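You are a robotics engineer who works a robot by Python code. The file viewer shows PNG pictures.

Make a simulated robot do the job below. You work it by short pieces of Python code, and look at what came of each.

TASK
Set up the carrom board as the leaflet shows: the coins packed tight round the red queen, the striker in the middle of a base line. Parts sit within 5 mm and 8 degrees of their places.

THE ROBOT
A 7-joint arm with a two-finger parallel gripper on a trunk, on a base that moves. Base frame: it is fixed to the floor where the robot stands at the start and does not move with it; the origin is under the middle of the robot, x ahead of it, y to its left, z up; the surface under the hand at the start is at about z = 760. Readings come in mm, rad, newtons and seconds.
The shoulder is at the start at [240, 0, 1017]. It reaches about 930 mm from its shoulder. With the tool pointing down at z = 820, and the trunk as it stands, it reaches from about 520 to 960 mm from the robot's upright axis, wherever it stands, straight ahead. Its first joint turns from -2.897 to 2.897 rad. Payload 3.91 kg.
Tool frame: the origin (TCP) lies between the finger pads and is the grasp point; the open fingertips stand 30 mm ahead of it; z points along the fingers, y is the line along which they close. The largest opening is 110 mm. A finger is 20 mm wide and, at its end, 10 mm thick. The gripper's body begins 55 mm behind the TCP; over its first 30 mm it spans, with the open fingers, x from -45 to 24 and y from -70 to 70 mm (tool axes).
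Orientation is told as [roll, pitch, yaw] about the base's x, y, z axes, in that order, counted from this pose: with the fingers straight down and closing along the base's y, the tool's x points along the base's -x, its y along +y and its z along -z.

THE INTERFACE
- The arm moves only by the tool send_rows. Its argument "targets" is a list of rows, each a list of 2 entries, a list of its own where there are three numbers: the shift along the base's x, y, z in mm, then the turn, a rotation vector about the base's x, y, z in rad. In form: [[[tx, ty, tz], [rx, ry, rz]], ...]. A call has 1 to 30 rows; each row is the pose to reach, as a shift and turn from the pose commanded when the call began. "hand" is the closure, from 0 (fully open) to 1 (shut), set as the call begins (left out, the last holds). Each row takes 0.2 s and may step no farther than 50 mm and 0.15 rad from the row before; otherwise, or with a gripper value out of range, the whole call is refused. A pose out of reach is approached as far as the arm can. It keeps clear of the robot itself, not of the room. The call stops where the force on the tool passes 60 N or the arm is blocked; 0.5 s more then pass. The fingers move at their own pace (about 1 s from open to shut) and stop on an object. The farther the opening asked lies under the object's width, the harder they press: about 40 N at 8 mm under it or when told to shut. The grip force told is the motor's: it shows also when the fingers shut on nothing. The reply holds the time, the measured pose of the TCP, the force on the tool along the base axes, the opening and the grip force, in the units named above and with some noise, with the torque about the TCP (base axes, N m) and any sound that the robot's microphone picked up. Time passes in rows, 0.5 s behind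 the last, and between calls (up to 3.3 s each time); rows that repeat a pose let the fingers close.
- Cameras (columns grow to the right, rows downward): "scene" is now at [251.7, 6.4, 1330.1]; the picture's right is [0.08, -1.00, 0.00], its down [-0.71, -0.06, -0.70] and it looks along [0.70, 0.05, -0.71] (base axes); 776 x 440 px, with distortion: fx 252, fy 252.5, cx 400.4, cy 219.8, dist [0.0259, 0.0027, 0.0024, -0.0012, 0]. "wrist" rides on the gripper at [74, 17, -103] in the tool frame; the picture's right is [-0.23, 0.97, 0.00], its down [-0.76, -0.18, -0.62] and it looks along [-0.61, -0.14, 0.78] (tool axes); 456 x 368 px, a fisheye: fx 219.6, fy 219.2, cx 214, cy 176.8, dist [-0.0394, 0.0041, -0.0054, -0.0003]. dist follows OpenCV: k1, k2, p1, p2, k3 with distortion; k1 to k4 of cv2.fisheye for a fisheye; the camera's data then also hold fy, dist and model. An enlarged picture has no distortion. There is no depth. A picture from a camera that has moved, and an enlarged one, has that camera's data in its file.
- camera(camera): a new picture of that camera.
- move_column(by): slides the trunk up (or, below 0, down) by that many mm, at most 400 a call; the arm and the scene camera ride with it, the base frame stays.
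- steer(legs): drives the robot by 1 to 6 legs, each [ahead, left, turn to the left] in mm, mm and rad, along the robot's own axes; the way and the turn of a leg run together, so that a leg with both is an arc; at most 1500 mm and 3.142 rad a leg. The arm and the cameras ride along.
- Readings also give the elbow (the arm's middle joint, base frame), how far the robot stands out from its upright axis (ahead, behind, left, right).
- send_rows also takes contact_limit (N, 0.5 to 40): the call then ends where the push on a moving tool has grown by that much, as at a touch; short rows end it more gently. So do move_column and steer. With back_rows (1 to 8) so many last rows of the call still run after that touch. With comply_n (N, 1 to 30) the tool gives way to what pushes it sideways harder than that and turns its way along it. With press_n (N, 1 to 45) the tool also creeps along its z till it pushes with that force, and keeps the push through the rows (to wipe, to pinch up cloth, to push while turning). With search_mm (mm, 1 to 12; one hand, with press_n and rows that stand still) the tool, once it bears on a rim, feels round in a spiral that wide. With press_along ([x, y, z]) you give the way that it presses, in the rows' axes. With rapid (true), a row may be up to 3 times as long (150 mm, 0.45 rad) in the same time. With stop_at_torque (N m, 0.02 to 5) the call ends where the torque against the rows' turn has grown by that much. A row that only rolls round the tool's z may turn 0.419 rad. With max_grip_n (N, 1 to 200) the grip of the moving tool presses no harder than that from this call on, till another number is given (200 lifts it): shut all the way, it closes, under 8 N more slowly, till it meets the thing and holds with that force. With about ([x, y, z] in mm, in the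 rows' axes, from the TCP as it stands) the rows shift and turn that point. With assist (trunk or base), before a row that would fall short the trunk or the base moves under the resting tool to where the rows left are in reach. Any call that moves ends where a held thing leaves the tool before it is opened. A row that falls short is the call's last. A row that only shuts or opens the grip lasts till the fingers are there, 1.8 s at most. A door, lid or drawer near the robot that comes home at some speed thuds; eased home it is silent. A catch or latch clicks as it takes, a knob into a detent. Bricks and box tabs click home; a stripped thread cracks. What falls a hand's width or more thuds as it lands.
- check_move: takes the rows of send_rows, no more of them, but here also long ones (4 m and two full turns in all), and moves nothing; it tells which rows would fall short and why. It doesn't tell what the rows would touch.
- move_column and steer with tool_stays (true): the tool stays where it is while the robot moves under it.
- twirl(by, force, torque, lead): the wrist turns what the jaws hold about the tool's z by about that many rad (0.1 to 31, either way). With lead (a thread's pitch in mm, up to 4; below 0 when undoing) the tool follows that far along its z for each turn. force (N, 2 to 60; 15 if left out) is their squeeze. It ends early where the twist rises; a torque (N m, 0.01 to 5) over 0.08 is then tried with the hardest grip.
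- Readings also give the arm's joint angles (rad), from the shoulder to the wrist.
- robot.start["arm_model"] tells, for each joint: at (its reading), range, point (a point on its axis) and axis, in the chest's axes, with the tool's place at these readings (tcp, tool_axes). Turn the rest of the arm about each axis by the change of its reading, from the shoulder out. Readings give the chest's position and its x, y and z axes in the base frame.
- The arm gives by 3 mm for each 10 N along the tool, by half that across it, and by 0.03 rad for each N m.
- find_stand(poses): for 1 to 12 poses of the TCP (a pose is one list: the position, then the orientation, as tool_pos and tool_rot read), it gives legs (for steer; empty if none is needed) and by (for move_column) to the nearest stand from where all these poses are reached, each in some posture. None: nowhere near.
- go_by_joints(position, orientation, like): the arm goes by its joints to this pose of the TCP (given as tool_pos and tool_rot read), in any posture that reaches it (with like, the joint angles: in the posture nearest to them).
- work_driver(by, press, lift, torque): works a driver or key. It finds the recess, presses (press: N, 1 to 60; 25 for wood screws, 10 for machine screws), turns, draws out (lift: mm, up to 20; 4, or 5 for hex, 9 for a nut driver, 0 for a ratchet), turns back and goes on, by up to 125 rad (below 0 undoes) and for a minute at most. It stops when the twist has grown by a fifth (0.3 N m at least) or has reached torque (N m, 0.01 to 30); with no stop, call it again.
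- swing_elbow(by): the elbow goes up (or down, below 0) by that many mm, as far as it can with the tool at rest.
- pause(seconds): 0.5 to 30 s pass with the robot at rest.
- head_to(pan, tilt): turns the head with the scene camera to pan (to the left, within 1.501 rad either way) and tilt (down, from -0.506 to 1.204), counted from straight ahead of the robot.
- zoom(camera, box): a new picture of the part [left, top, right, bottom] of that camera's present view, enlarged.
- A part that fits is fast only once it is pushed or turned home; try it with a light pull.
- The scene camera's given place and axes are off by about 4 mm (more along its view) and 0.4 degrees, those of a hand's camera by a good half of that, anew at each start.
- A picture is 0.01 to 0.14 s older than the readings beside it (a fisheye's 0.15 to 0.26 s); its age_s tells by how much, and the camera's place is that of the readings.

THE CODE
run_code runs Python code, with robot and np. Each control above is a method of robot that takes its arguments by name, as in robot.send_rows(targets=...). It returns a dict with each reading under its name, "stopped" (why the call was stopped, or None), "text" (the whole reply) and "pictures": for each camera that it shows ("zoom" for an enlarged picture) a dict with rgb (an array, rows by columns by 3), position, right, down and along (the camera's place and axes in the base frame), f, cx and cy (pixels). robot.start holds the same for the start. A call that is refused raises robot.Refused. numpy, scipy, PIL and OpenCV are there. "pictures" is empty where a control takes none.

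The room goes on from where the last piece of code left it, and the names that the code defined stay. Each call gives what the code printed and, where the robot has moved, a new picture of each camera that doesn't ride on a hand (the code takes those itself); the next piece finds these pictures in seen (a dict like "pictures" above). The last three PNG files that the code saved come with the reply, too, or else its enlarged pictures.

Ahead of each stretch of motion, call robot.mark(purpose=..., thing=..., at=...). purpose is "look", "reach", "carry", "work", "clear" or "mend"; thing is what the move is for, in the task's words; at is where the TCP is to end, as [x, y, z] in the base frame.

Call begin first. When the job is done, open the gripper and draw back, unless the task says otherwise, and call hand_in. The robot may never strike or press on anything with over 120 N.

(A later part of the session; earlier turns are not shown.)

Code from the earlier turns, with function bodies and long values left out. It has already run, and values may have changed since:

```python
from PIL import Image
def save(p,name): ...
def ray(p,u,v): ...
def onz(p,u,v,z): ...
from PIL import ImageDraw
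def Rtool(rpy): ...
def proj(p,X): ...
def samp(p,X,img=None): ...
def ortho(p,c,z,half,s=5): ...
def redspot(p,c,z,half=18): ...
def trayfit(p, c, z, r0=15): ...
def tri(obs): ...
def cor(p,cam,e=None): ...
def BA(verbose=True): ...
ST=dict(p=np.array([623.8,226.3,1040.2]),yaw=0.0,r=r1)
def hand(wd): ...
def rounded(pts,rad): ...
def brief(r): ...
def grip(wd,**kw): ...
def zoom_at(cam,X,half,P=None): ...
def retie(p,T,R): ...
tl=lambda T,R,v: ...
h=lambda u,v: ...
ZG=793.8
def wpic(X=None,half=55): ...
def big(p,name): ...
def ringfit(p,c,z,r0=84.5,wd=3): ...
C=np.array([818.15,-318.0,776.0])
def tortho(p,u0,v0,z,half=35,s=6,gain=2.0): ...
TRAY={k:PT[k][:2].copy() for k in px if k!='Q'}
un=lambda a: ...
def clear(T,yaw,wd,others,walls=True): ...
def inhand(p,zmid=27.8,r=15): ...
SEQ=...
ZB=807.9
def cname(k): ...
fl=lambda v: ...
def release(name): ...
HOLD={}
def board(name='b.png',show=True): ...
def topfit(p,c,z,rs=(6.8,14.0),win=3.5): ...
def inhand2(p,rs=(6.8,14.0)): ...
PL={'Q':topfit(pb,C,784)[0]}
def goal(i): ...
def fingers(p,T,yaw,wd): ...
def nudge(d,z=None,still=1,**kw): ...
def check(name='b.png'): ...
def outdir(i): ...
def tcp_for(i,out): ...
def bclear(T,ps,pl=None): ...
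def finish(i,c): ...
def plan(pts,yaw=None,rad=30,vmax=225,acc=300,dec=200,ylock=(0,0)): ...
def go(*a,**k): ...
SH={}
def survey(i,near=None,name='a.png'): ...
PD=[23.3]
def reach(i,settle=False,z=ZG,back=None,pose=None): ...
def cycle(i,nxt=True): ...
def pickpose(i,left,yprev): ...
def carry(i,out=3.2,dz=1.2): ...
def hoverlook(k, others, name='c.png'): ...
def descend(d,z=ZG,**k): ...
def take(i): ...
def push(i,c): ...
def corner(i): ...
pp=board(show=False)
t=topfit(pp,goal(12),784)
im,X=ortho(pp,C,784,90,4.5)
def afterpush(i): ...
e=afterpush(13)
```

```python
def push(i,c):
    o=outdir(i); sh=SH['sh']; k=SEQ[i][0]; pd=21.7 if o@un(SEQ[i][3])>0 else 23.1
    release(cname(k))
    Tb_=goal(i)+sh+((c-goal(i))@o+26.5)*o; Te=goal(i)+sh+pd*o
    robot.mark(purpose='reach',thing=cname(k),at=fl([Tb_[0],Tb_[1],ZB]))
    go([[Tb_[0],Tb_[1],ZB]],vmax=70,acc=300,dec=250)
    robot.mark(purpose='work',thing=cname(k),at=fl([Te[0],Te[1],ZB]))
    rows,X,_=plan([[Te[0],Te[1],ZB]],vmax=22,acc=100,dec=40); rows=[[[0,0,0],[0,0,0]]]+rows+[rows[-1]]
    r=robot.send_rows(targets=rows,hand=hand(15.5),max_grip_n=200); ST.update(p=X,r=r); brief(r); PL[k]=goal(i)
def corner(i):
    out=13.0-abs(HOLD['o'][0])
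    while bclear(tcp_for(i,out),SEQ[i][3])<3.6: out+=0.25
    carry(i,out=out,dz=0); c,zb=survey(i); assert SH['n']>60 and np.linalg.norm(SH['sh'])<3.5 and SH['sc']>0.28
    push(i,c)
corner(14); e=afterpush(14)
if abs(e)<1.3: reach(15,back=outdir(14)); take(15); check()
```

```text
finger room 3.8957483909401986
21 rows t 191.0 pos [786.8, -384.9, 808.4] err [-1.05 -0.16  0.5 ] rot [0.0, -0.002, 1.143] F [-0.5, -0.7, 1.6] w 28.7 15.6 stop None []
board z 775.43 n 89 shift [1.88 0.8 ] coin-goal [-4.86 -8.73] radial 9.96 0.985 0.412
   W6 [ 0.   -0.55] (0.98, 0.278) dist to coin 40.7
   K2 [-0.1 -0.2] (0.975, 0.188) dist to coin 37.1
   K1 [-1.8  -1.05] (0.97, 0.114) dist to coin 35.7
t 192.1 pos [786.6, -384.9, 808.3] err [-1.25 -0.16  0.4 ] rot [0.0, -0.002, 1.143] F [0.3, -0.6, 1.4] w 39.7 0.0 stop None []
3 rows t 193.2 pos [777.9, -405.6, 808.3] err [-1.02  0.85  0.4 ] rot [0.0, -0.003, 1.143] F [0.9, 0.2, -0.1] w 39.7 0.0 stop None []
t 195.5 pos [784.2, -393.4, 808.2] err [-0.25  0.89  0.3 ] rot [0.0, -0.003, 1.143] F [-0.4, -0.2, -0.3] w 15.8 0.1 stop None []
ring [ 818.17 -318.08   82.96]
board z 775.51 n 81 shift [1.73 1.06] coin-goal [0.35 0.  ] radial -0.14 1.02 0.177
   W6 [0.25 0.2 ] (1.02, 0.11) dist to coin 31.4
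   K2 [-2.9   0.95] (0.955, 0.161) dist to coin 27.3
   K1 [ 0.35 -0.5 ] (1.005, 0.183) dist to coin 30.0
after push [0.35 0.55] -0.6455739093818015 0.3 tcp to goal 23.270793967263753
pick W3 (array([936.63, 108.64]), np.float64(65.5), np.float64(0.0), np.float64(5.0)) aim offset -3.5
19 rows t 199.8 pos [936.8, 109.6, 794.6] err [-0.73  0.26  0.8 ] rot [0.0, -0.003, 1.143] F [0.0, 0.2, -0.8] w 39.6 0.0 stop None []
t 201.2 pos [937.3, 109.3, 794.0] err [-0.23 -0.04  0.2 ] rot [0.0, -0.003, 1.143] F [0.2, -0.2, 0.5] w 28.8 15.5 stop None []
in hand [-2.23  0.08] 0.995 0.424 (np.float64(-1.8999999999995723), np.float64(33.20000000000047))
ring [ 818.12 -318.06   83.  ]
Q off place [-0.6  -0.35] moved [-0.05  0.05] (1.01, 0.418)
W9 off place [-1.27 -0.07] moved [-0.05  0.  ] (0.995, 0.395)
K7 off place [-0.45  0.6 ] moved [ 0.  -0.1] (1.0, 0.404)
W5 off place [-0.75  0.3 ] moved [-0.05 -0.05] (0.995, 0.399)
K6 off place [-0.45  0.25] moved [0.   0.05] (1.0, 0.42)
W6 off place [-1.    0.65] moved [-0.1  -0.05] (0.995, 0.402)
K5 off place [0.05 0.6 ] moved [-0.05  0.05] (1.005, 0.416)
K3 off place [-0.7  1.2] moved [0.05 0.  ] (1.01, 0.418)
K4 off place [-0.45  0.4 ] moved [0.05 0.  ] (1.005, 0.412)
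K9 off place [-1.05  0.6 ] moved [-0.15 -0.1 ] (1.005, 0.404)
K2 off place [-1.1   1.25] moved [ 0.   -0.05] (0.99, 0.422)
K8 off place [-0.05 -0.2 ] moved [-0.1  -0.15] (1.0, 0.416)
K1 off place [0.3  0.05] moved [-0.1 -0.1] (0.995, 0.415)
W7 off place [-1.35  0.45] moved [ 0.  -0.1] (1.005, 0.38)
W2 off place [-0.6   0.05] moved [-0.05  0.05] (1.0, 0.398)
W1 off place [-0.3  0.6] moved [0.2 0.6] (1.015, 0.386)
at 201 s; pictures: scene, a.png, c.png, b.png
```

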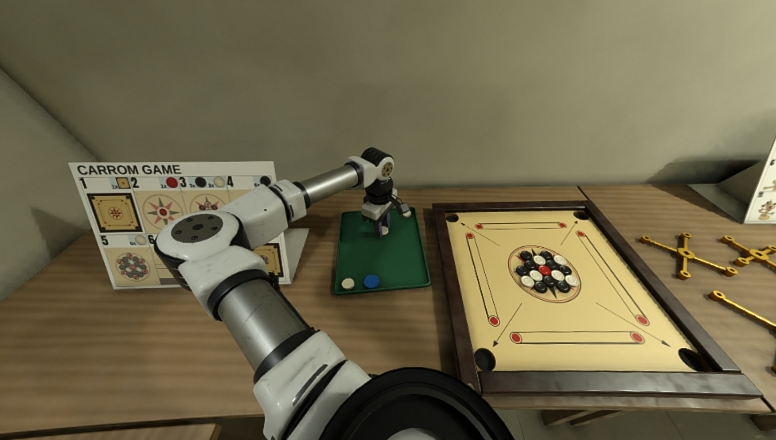

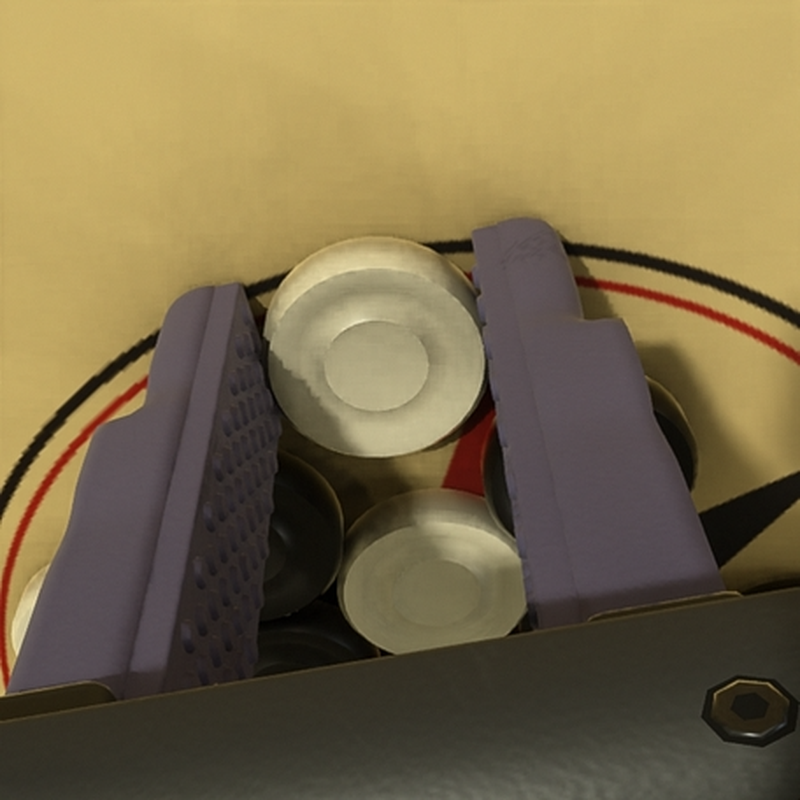

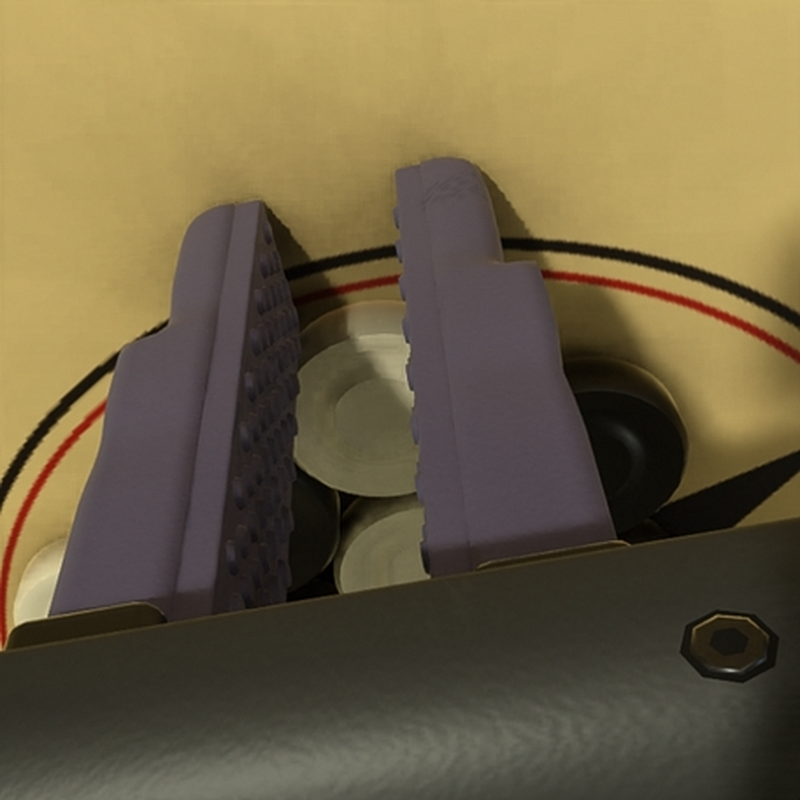

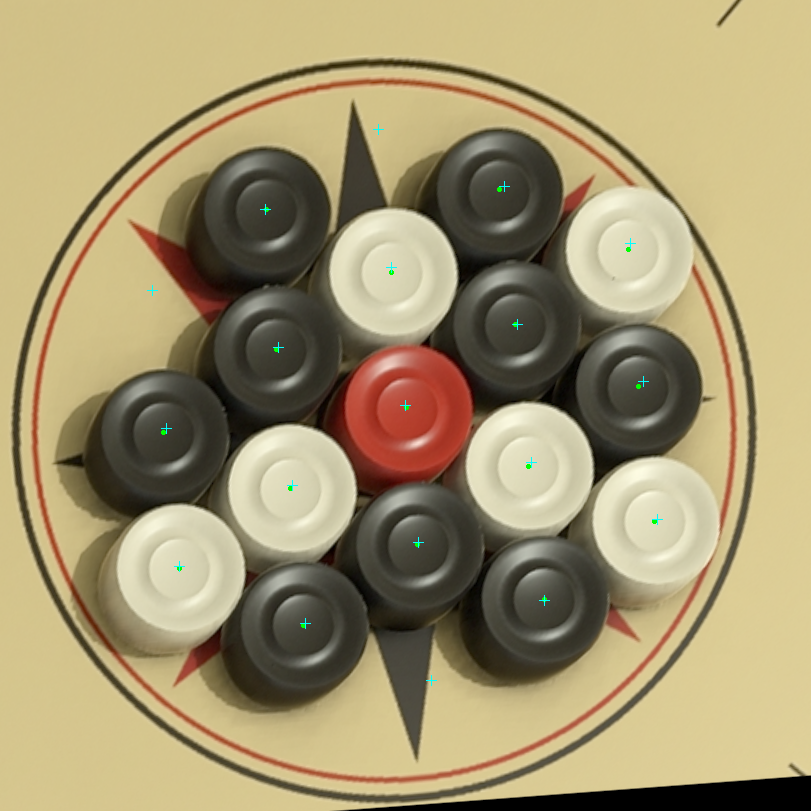

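```python
corner(15); e=afterpush(15)
if abs(e)<1.3:
    y=9.7; T4=TRAY['W4']-3.0*un(y)+3.1*un(y+90)
    reach(16,back=outdir(15),settle=True,z=807,pose=(T4+[1.6,0.6],y)); check()
    pw=cor(wpic(X=np.r_[TRAY['W4']-8*un(y+90),770],half=50),'wrist'); print(topfit(pw,TRAY['W4'],770,win=4),topfit(pw,TRAY['W4'],768,win=4),TRAY['W4'])
    def fview(pw,z,T,yaw,wd=40,name='c.png',half=45,s=9):
        n=int(2*half*s)+1; g=(np.arange(n)-(n-1)/2)/s; X=np.zeros((n,n,3)); X[...,:2]=T[:2]-g[:,None,None]*un(yaw)-g[None,:,None]*un(yaw+90); X[...,2]=z
        im=Image.fromarray(np.clip(255*(samp(pw,X)/255*1.3)**.7,0,255).astype(np.uint8)); d=ImageDraw.Draw(im); m=(n-1)/2
        for sg in (1,-1): d.rectangle([m+(sg*(wd/2+5)-5)*s,m-10*s,m+(sg*(wd/2+5)+5)*s,m+10*s],outline='cyan')
        im.save(name)
    fview(pw,768.5,ST['p'],y)
```

```text
finger room 3.8460670858988273
17 rows t 204.8 pos [850.4, -247.1, 807.8] err [ 0.36  1.2  -0.1 ] rot [0.0, -0.003, 1.143] F [0.5, 0.8, 0.5] w 28.8 16.0 stop None []
board z 775.43 n 91 shift [1.01 0.32] coin-goal [ 4.94 11.23] radial 12.27 0.99 0.405
   K7 [ 0.3  -0.15] (1.0, 0.427) dist to coin 42.5
   K9 [ 0.3  -0.25] (1.005, 0.43) dist to coin 38.4
   K8 [0.3  0.25] (0.995, 0.42) dist to coin 38.8
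t 205.6 pos [850.3, -247.1, 807.7] err [ 0.26  1.2  -0.2 ] rot [0.0, -0.003, 1.143] F [0.0, -0.5, 0.0] w 39.9 0.0 stop None []
3 rows t 206.7 pos [859.6, -226.5, 808.4] err [-0.64 -0.17  0.5 ] rot [0.0, -0.003, 1.143] F [0.1, 0.2, -0.5] w 39.9 0.0 stop None []
t 209.0 pos [852.8, -241.3, 807.7] err [-0.37  0.56 -0.2 ] rot [0.0, -0.003, 1.143] F [0.0, 0.2, 0.6] w 15.9 0.0 stop None []
board z 775.79 n 99 shift [1.53 0.37] coin-goal [-0.6 -0.3] radial -0.52 1.01 0.397
   K7 [ 0.35 -0.25] (0.995, 0.423) dist to coin 29.8
   K9 [ 0.4  -0.25] (1.01, 0.428) dist to coin 30.3
   K8 [ 0.25 -0.3 ] (1.0, 0.397) dist to coin 31.7
after push [-0.6 -0.3] -0.5215835224368716 0.397 tcp to goal 21.447722980320286
15 rows t 212.1 pos [1011.2, 44.2, 807.6] err [-1.46  1.06  0.6 ] rot [-0.003, 0.0, 0.173] F [0.0, -0.3, -0.2] w 39.6 0.1 stop None []
ring [ 818.23 -318.05   82.97]
Q off place [-0.5  -0.35] moved [0.1 0. ] (1.015, 0.418)
W9 off place [-1.27 -0.02] moved [0.   0.05] (1.0, 0.396)
K7 off place [-0.55  0.25] moved [-0.1  -0.35] (0.995, 0.409)
W5 off place [-0.75  0.35] moved [0.   0.05] (1.0, 0.398)
K6 off place [-0.6  -0.05] moved [-0.15 -0.3 ] (0.985, 0.419)
W6 off place [-0.9   0.65] moved [0.1 0. ] (0.995, 0.399)
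K5 off place [0.   0.65] moved [-0.05  0.05] (1.0, 0.415)
K3 off place [-0.75  1.2 ] moved [-0.05  0.  ] (1.005, 0.417)
K4 off place [-0.35  0.4 ] moved [0.1 0. ] (1.01, 0.412)
K9 off place [-1.    0.65] moved [0.05 0.05] (1.015, 0.404)
K2 off place [-1.05  1.35] moved [0.05 0.1 ] (0.995, 0.423)
K8 off place [ 0.  -0.1] moved [0.05 0.1 ] (1.0, 0.412)
K1 off place [0.4 0.1] moved [0.1  0.05] (1.0, 0.412)
W7 off place [-1.35  0.6 ] moved [0.   0.15] (1.0, 0.383)
W2 off place [-0.6  0. ] moved [ 0.   -0.05] (0.995, 0.394)
W1 off place [-0.25  0.5 ] moved [ 0.05 -0.1 ] (1.005, 0.388)
W3 off place [-1.2 -0.6] moved [-0.7 -0.6] (0.99, 0.396)
(array([1014.89,   42.34]), 0.97, 0.317) (array([1015.89,   42.24]), 0.985, 0.317) [1014.54   39.99]
at 212 s; pictures: scene, a.png, b.png, c.png
```

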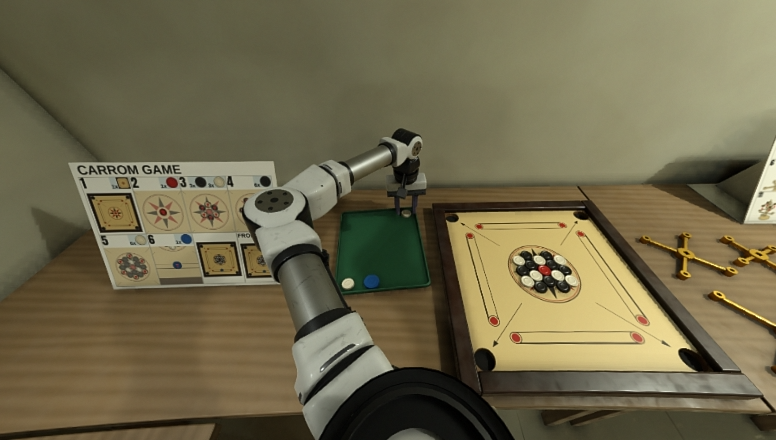

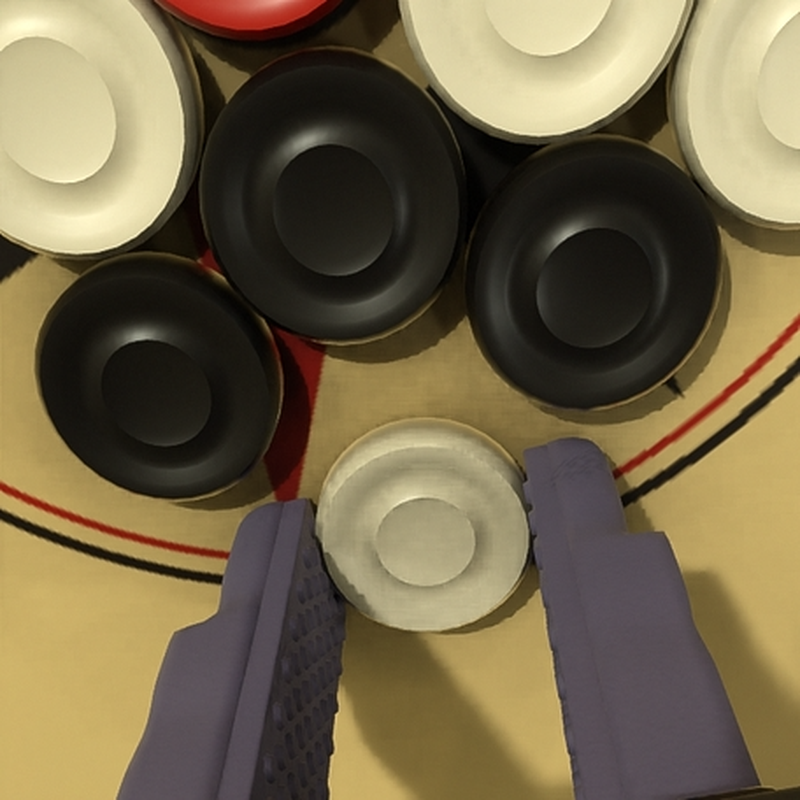

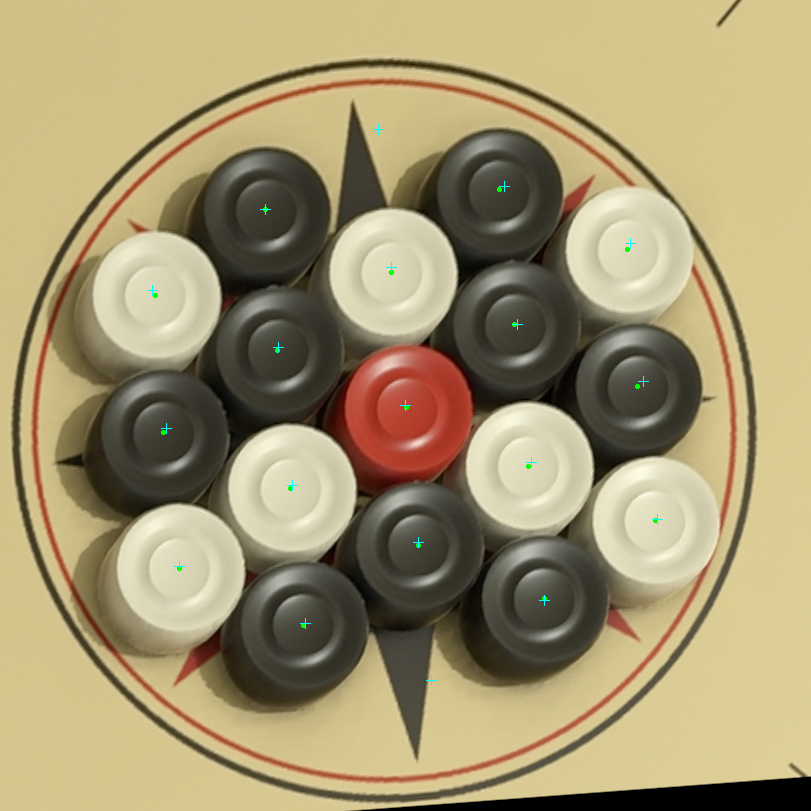

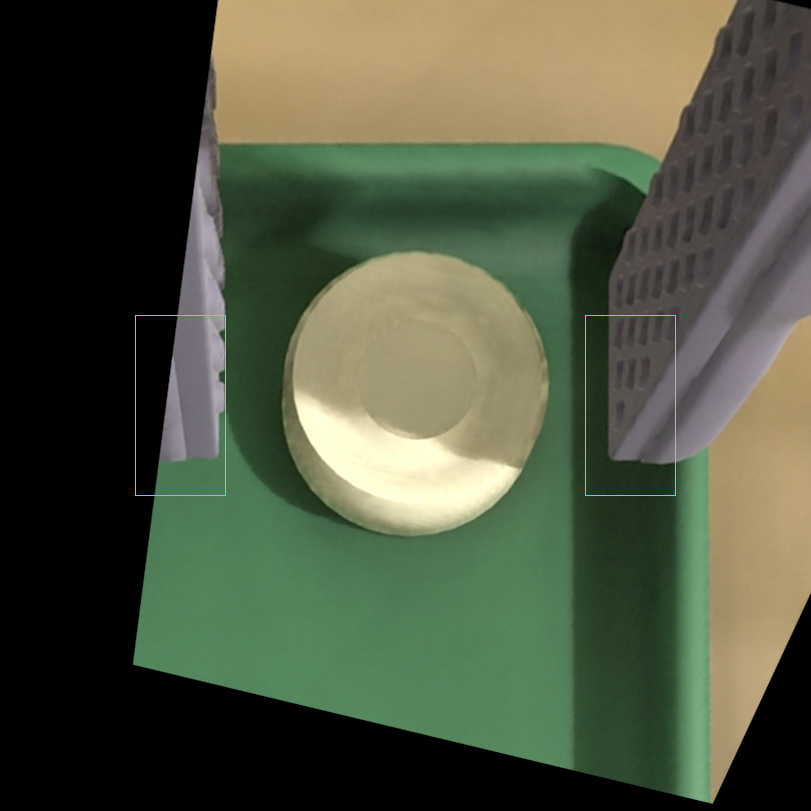

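```python
r=descend(1.7*un(y+90),kw=dict(contact_limit=3.5)); assert not r['stopped']
take(16); big(HOLD['pic'],'c.png')
```

```text
4 rows t 213.2 pos [1011.6, 44.3, 803.8] err [-0.78 -0.52 10.  ] rot [-0.004, 0.0, 0.173] F [-0.8, 0.4, 0.1] w 39.6 0.0 stop stopped in row 3: the force on the tool changed by as much as was asked; the commanded pose now lies on the row's line, as far along as the tool got []
t: 213.2
tool_pos: [1011.6, 44.3, 803.8]
tool_rot: [-0.004, 0.0, 0.173]
contact_force: [-0.8, 0.4, 0.1]
wrist_torque: [0.0, 0.02, -0.04]
grip_width: 39.6
finger_force: 0.0
joint angles: [-0.777, 1.634, 1.67, 1.408, 1.489, 1.48, 2.346]
elbow: [697.5, 227.3, 1037.1]
joints allow a turn about the tool's z of: [0.524, -5.411]
trunk travel left (down, up): [-533.0, 149.0]
robot x, y, heading: [178.8, -3.5, -0.0]
stands out: [883.0, 340.0, 340.0, 340.0]
chest position: [318.8, -1.2, 1018.4]
chest axes: [[1.0, 0.0, 0.0002], [0.0, 1.0, 0.0], [-0.0002, 0.0, 1.0]]
head pan, tilt: [0.079, 0.791]
stopped in row 3: the force on the tool changed by as much as was asked; the commanded pose now lies on the row's line, as far along as the tool got
Traceback (most recent call last):
  File "code53", line 2, in <module>
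    r=descend(1.7*un(y+90),kw=dict(contact_limit=3.5)); assert not r['stopped']
                                                               ^^^^^^^^^^^^^^^^
AssertionError
at 213 s; pictures: scene
```

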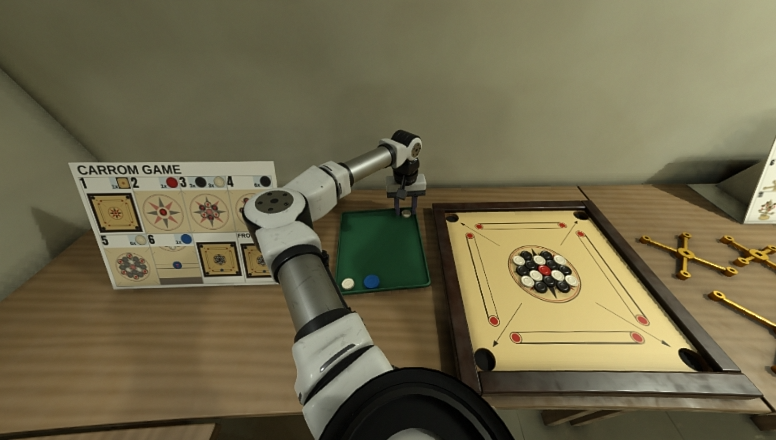

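```python
ST['p']=np.array([1012.38,44.82,803.6])
pw=cor(wpic(X=np.r_[TRAY['W4']-8*un(y+90),770],half=58),'wrist'); print(topfit(pw,TRAY['W4'],770,win=4),TRAY['W4'])
fview(pw,771.5,ST['p'],y)
S=robot.camera(camera='scene')['pictures']['scene']; pt=zoom_at('scene',np.r_[TRAY['W4'],772],18,cor(S,'scene')); save(pt,'a.png')
```

```text
(array([1015.39,   43.04]), 0.985, 0.314) [1014.54   39.99]
at 213 s; pictures: c.png, a.png
```

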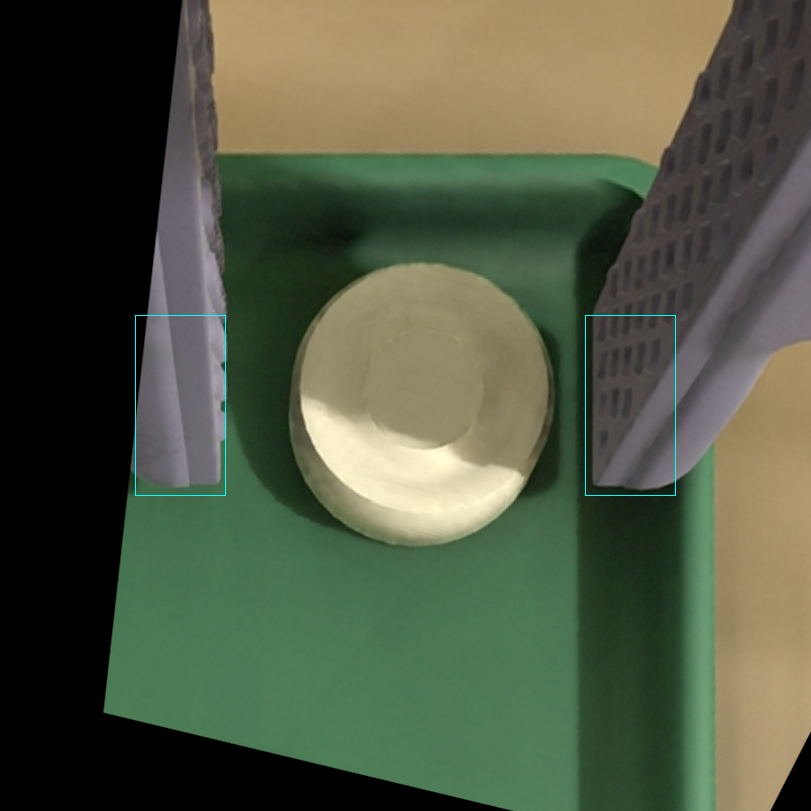

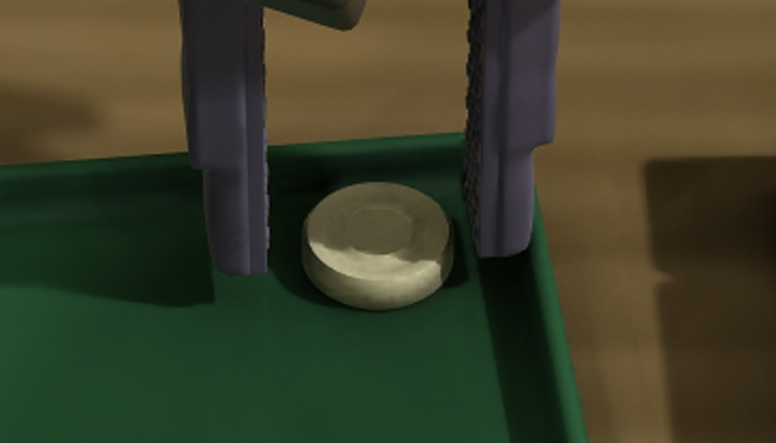

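```python
nudge(1.8*un(y+90),803.8,still=1)
pw=cor(wpic(X=np.r_[TRAY['W4']-8*un(y+90),770],half=58),'wrist'); t=topfit(pw,TRAY['W4']+[1,3],770,win=4); b=-(t[0]-ST['p'][:2])@un(y+90); print(t,b)
fview(pw,771.5,ST['p'],y,name='a.png')
if 3.3<b<4.7:
    p=ST['p']; r=go([[p[0],p[1],ZG]],vmax=20,acc=100,dec=60,kw=dict(contact_limit=3.5))
    if not r['stopped']: take(16); big(HOLD['pic'],'c.png')
```

```text
t 213.9 pos [1010.6, 46.2, 804.7] err [-1.48 -0.39  0.9 ] rot [-0.003, 0.0, 0.173] F [-0.9, -0.4, 0.6] w 39.6 0.0 stop None []
(array([1015.69,   42.79]), 0.985, 0.332) 4.35860829323485
4 rows t 215.0 pos [1010.9, 46.7, 793.6] err [-1.18  0.11 -0.2 ] rot [-0.003, 0.0, 0.173] F [0.0, 0.2, 0.8] w 39.8 0.5 stop None []
t 216.4 pos [1010.9, 46.6, 793.6] err [-1.18  0.01 -0.2 ] rot [-0.003, 0.0, 0.173] F [-0.7, -0.2, 0.9] w 28.9 15.5 stop None []
in hand [ 2.72 -0.11] 0.99 0.338 (np.float64(3.2000000000005002), np.float64(33.20000000000047))
at 216 s; pictures: scene, a.png, c.png
```

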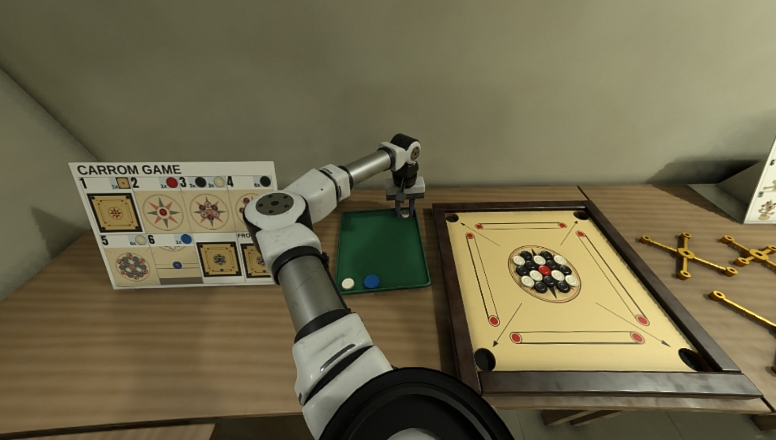

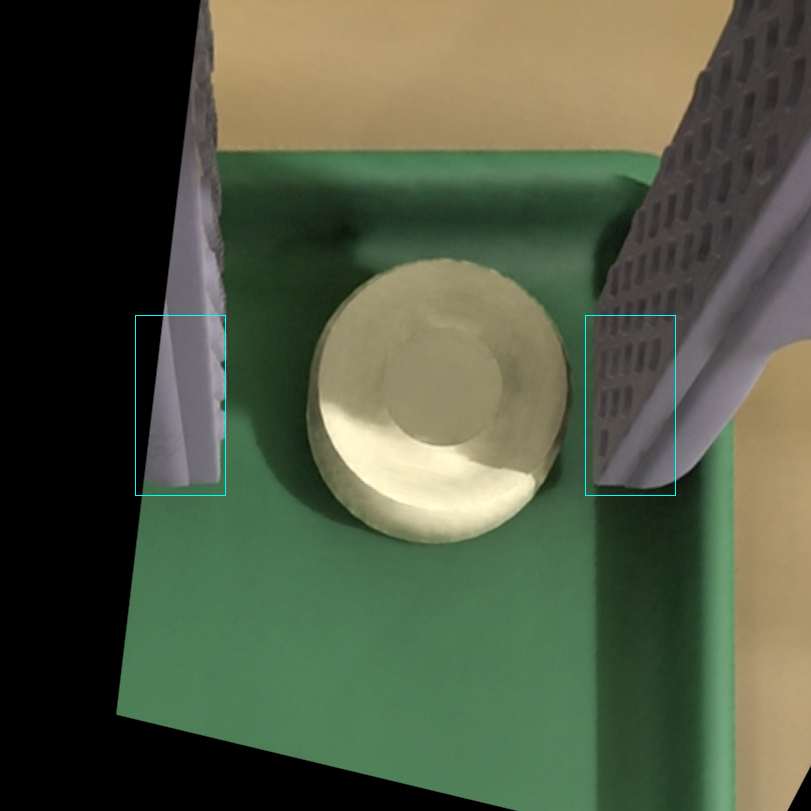

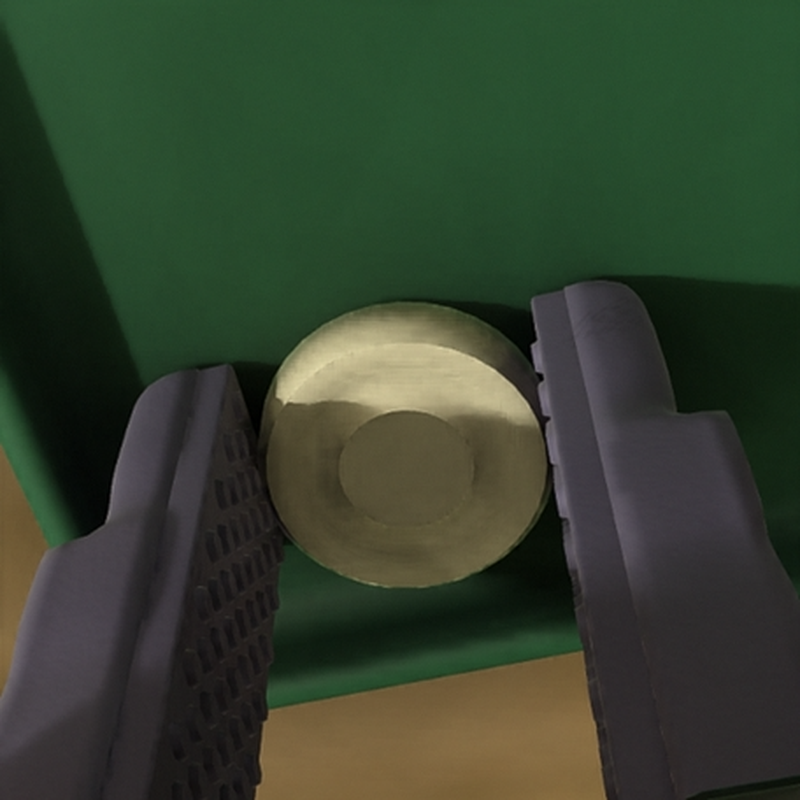

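```python
plan_=plan
def plan(*a,**k):
    rows,X,yaw=plan_(*a,**k)
    if len(rows)>10:
        c=robot.check_move(targets=rows); assert 'every row is in reach' in c['text'],c['text']
    return rows,X,yaw
corner(16); e=afterpush(16)
if abs(e)<1.3:
    y=9.7; T8=TRAY['W8']+3.0*un(y)-3.9*un(y+90)
    reach(17,back=outdir(16),settle=True,z=807,pose=(T8+[1.3,0.6],y)); check()
    pw=cor(wpic(X=np.r_[TRAY['W8']+4*un(y+90),770],half=58),'wrist'); t=topfit(pw,TRAY['W8'],768.5,win=4); b=-(t[0]-ST['p'][:2])@un(y+90); print(t,TRAY['W8'],b)
    fview(pw,769.5,ST['p'],y)
```

```text
finger room 3.823677921919174
19 rows t 220.3 pos [743.2, -322.2, 808.5] err [-1.34  2.15  0.6 ] rot [0.0, 0.0, 0.101] F [0.3, 0.4, -0.9] w 28.8 15.4 stop None []
board z 773.21 n 87 shift [ 2.25 -0.27] coin-goal [-11.4   -0.04] radial 11.35 0.985 0.343
   K6 [0. 0.] (0.985, 0.362) dist to coin 42.1
   K4 [-2.15 -0.05] (1.03, 0.109) dist to coin 36.0
   K1 [-0.4  -0.25] (1.015, 0.223) dist to coin 39.0
t 221.1 pos [743.6, -322.1, 808.6] err [-0.94  2.25  0.7 ] rot [-0.002, -0.002, 0.096] F [-0.7, -0.5, 0.1] w 39.8 0.0 stop None []
3 rows t 222.1 pos [720.5, -328.3, 808.7] err [-0.42 -0.45  0.8 ] rot [-0.002, -0.002, 0.098] F [-0.6, 0.2, -0.5] w 39.8 0.2 stop None []
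t 224.5 pos [734.3, -325.5, 807.8] err [-1.3   0.93 -0.1 ] rot [-0.002, -0.002, 0.096] F [0.4, 0.4, -0.4] w 15.7 0.1 stop None []
ring [ 818.1  -318.06   82.99]
board z 775.57 n 75 shift [2.56 0.11] coin-goal [-0.45 -0.95] radial 0.54 0.975 0.254
   K6 [-2.25 -2.35] (0.995, 0.15) dist to coin 28.8
   K4 [0.3 0.5] (0.975, 0.197) dist to coin 32.9
   K1 [ 0.6  -0.65] (1.025, 0.154) dist to coin 31.7
after push [ 3.5  -3.45] -3.1512446700328773 0.193 tcp to goal 23.44275794184699
at 225 s; pictures: scene, a.png, b.png, c.png
```

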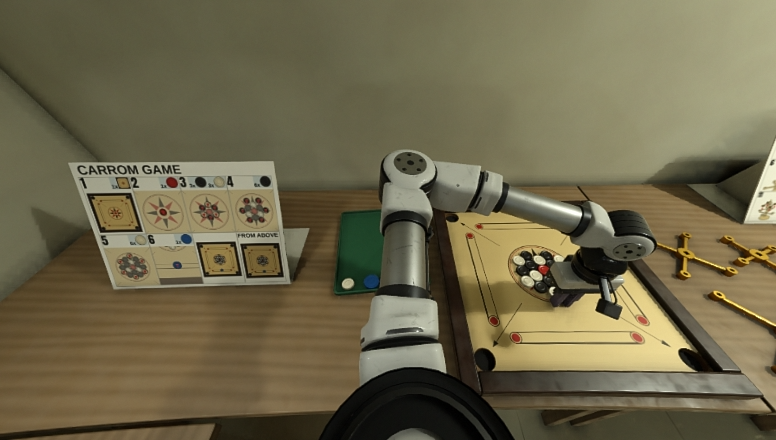

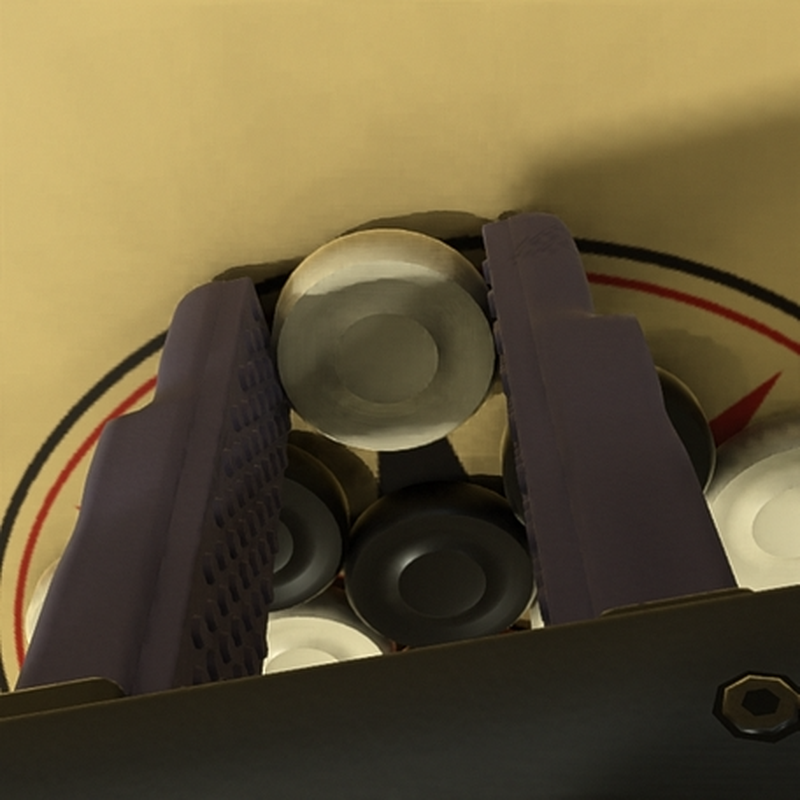

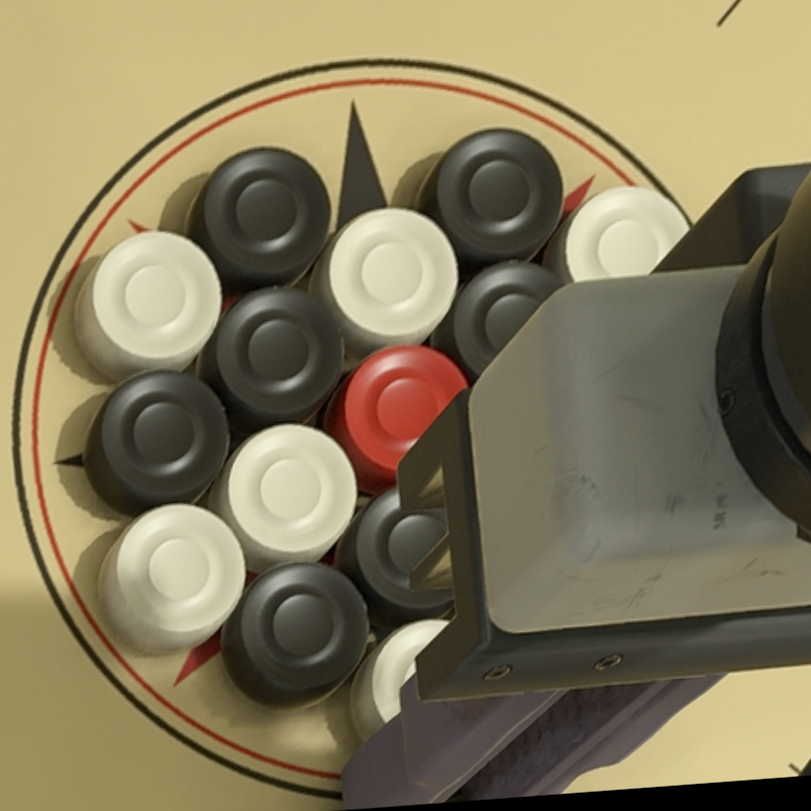

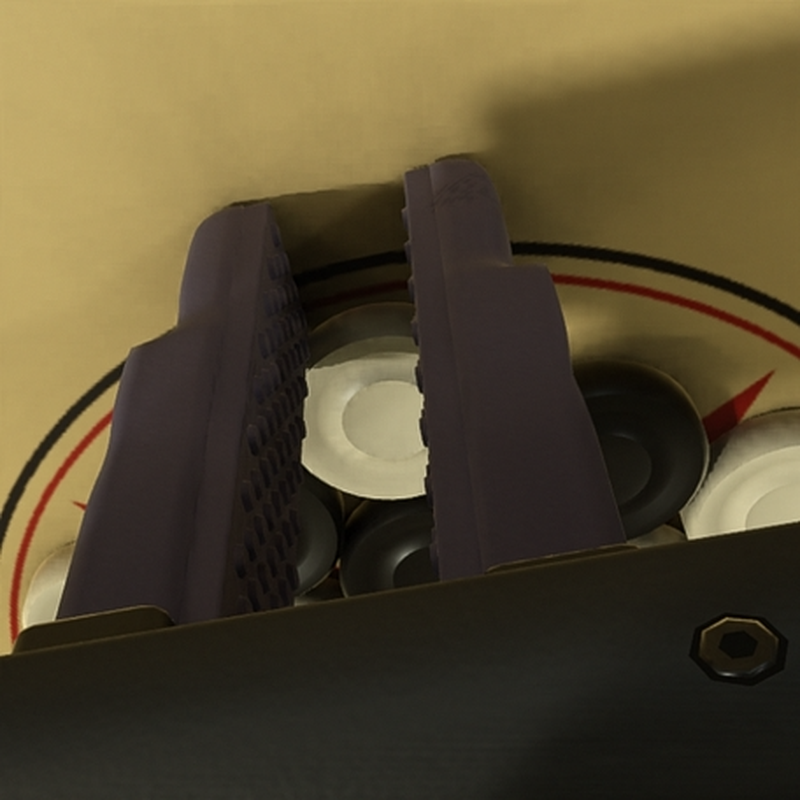

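```python
y=9.7; T8=TRAY['W8']+3.0*un(y)-3.9*un(y+90)
reach(17,back=outdir(16),settle=True,z=807,pose=(T8+[1.3,0.6],y)); check()
pw=cor(wpic(X=np.r_[TRAY['W8']+4*un(y+90),770],half=58),'wrist'); t=topfit(pw,TRAY['W8'],768.5,win=4); b=-(t[0]-ST['p'][:2])@un(y+90); print(t,TRAY['W8'],b)
fview(pw,769.5,ST['p'],y)
```

```text
19 rows t 228.4 pos [756.5, 168.9, 807.8] err [0.24 0.9  0.8 ] rot [-0.001, -0.003, 0.169] F [0.8, -0.7, 0.2] w 39.8 0.2 stop None []
ring [ 818.23 -318.09   83.  ]
Q off place [-0.5  -0.35] moved [0. 0.] (1.01, 0.42)
W9 off place [-1.27 -0.12] moved [ 0.  -0.1] (0.99, 0.394)
K7 off place [-0.45  0.15] moved [ 0.1 -0.1] (1.0, 0.413)
W5 off place [-0.75  0.4 ] moved [0.   0.05] (1.0, 0.401)
K6 off place [-0.6  -0.05] moved [0. 0.] (0.985, 0.416)
W6 off place [-0.9   0.75] moved [0.  0.1] (1.005, 0.399)
K5 off place [0.1  0.55] moved [ 0.1 -0.1] (1.0, 0.415)
K3 off place [-0.8   1.25] moved [-0.05  0.05] (1.0, 0.417)
K4 off place [-0.3  0.7] moved [0.05 0.3 ] (1.005, 0.402)
K9 off place [-1.   0.8] moved [0.   0.15] (1.01, 0.409)
K2 off place [-1.1  1.2] moved [-0.05 -0.15] (0.99, 0.424)
K8 off place [ 0.   -0.15] moved [ 0.   -0.05] (1.005, 0.409)
K1 off place [0.25 0.05] moved [-0.15 -0.05] (0.99, 0.415)
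W7 off place [-1.3  0.5] moved [ 0.05 -0.1 ] (1.0, 0.384)
W2 off place [-0.65  0.  ] moved [-0.05  0.  ] (0.995, 0.394)
W1 off place [-0.2   0.55] moved [0.05 0.05] (1.01, 0.386)
W3 off place [-1.15 -0.55] moved [0.05 0.05] (0.995, 0.397)
W4 off place [-0.55 -0.65] moved [-0.05 -0.65] (0.99, 0.386)
(array([750.85, 170.78]), 0.98, 0.335) [751.35 170.73] -3.66114397521815
at 228 s; pictures: scene, b.png, c.png
```

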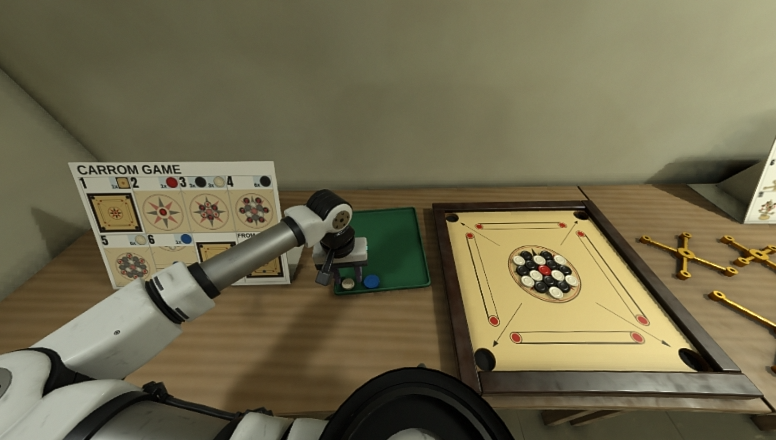

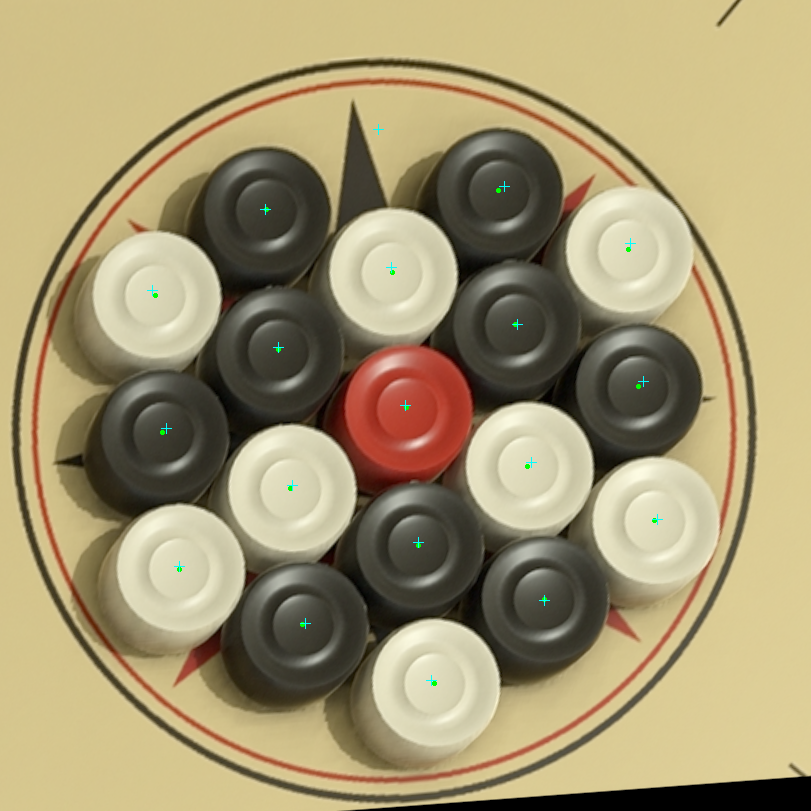

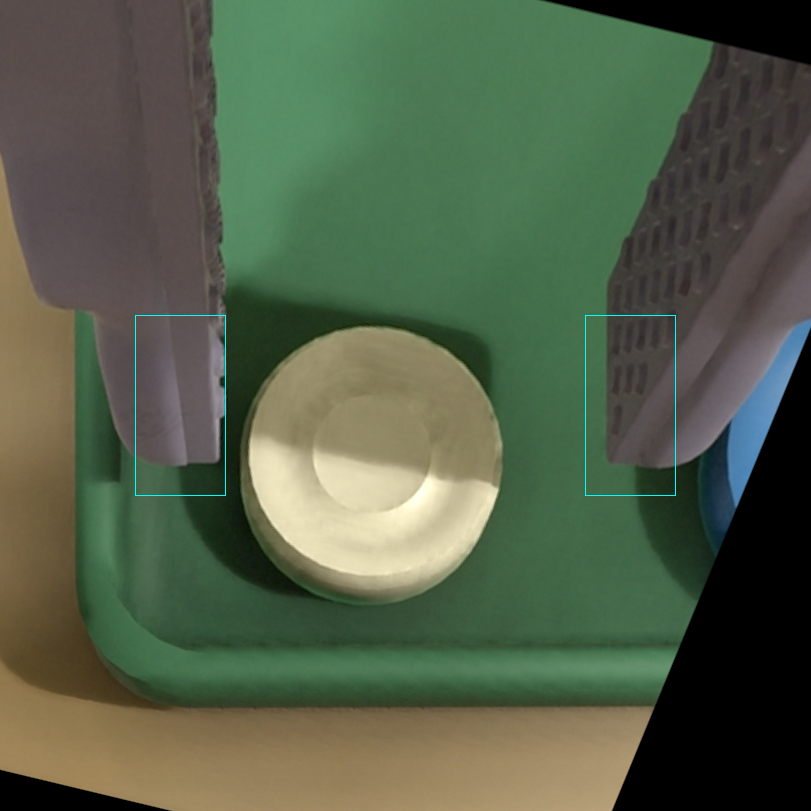

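```python
r=descend(-0.3*un(y+90)-1.0*un(y),kw=dict(contact_limit=3.5)); assert not r['stopped']
take(17); big(HOLD['pic'],'c.png')
S=robot.camera(camera='scene')['pictures']['scene']; pt=cor(zoom_at('scene',np.r_[TRAY['S'],768],22,cor(S,'scene')),'scene'); save(pt,'a.png')
fview(pt,770,np.r_[TRAY['S'],0],y,wd=50,name='b.png')
for z in (770,771): print(topfit(pt,TRAY['S'],z,rs=(18.7,)),TRAY['S'])
```

```text
4 rows t 229.6 pos [754.5, 167.7, 793.9] err [-0.83  0.17  0.1 ] rot [-0.001, -0.003, 0.169] F [-0.7, -0.4, 1.0] w 39.8 0.0 stop None []
t 230.9 pos [754.5, 167.7, 793.9] err [-0.83  0.17  0.1 ] rot [-0.001, -0.003, 0.169] F [-0.3, -0.2, -1.3] w 28.7 15.4 stop None []
in hand [-3.33  0.11] 0.985 0.365 (np.float64(-2.599999999999582), np.float64(32.000000000000455))
(array([760.08, 111.95]), 1.02, 0.223) [760.88 112.75]
(array([759.43, 111.75]), 1.02, 0.223) [760.88 112.75]
at 231 s; pictures: scene, c.png, a.png, b.png
```

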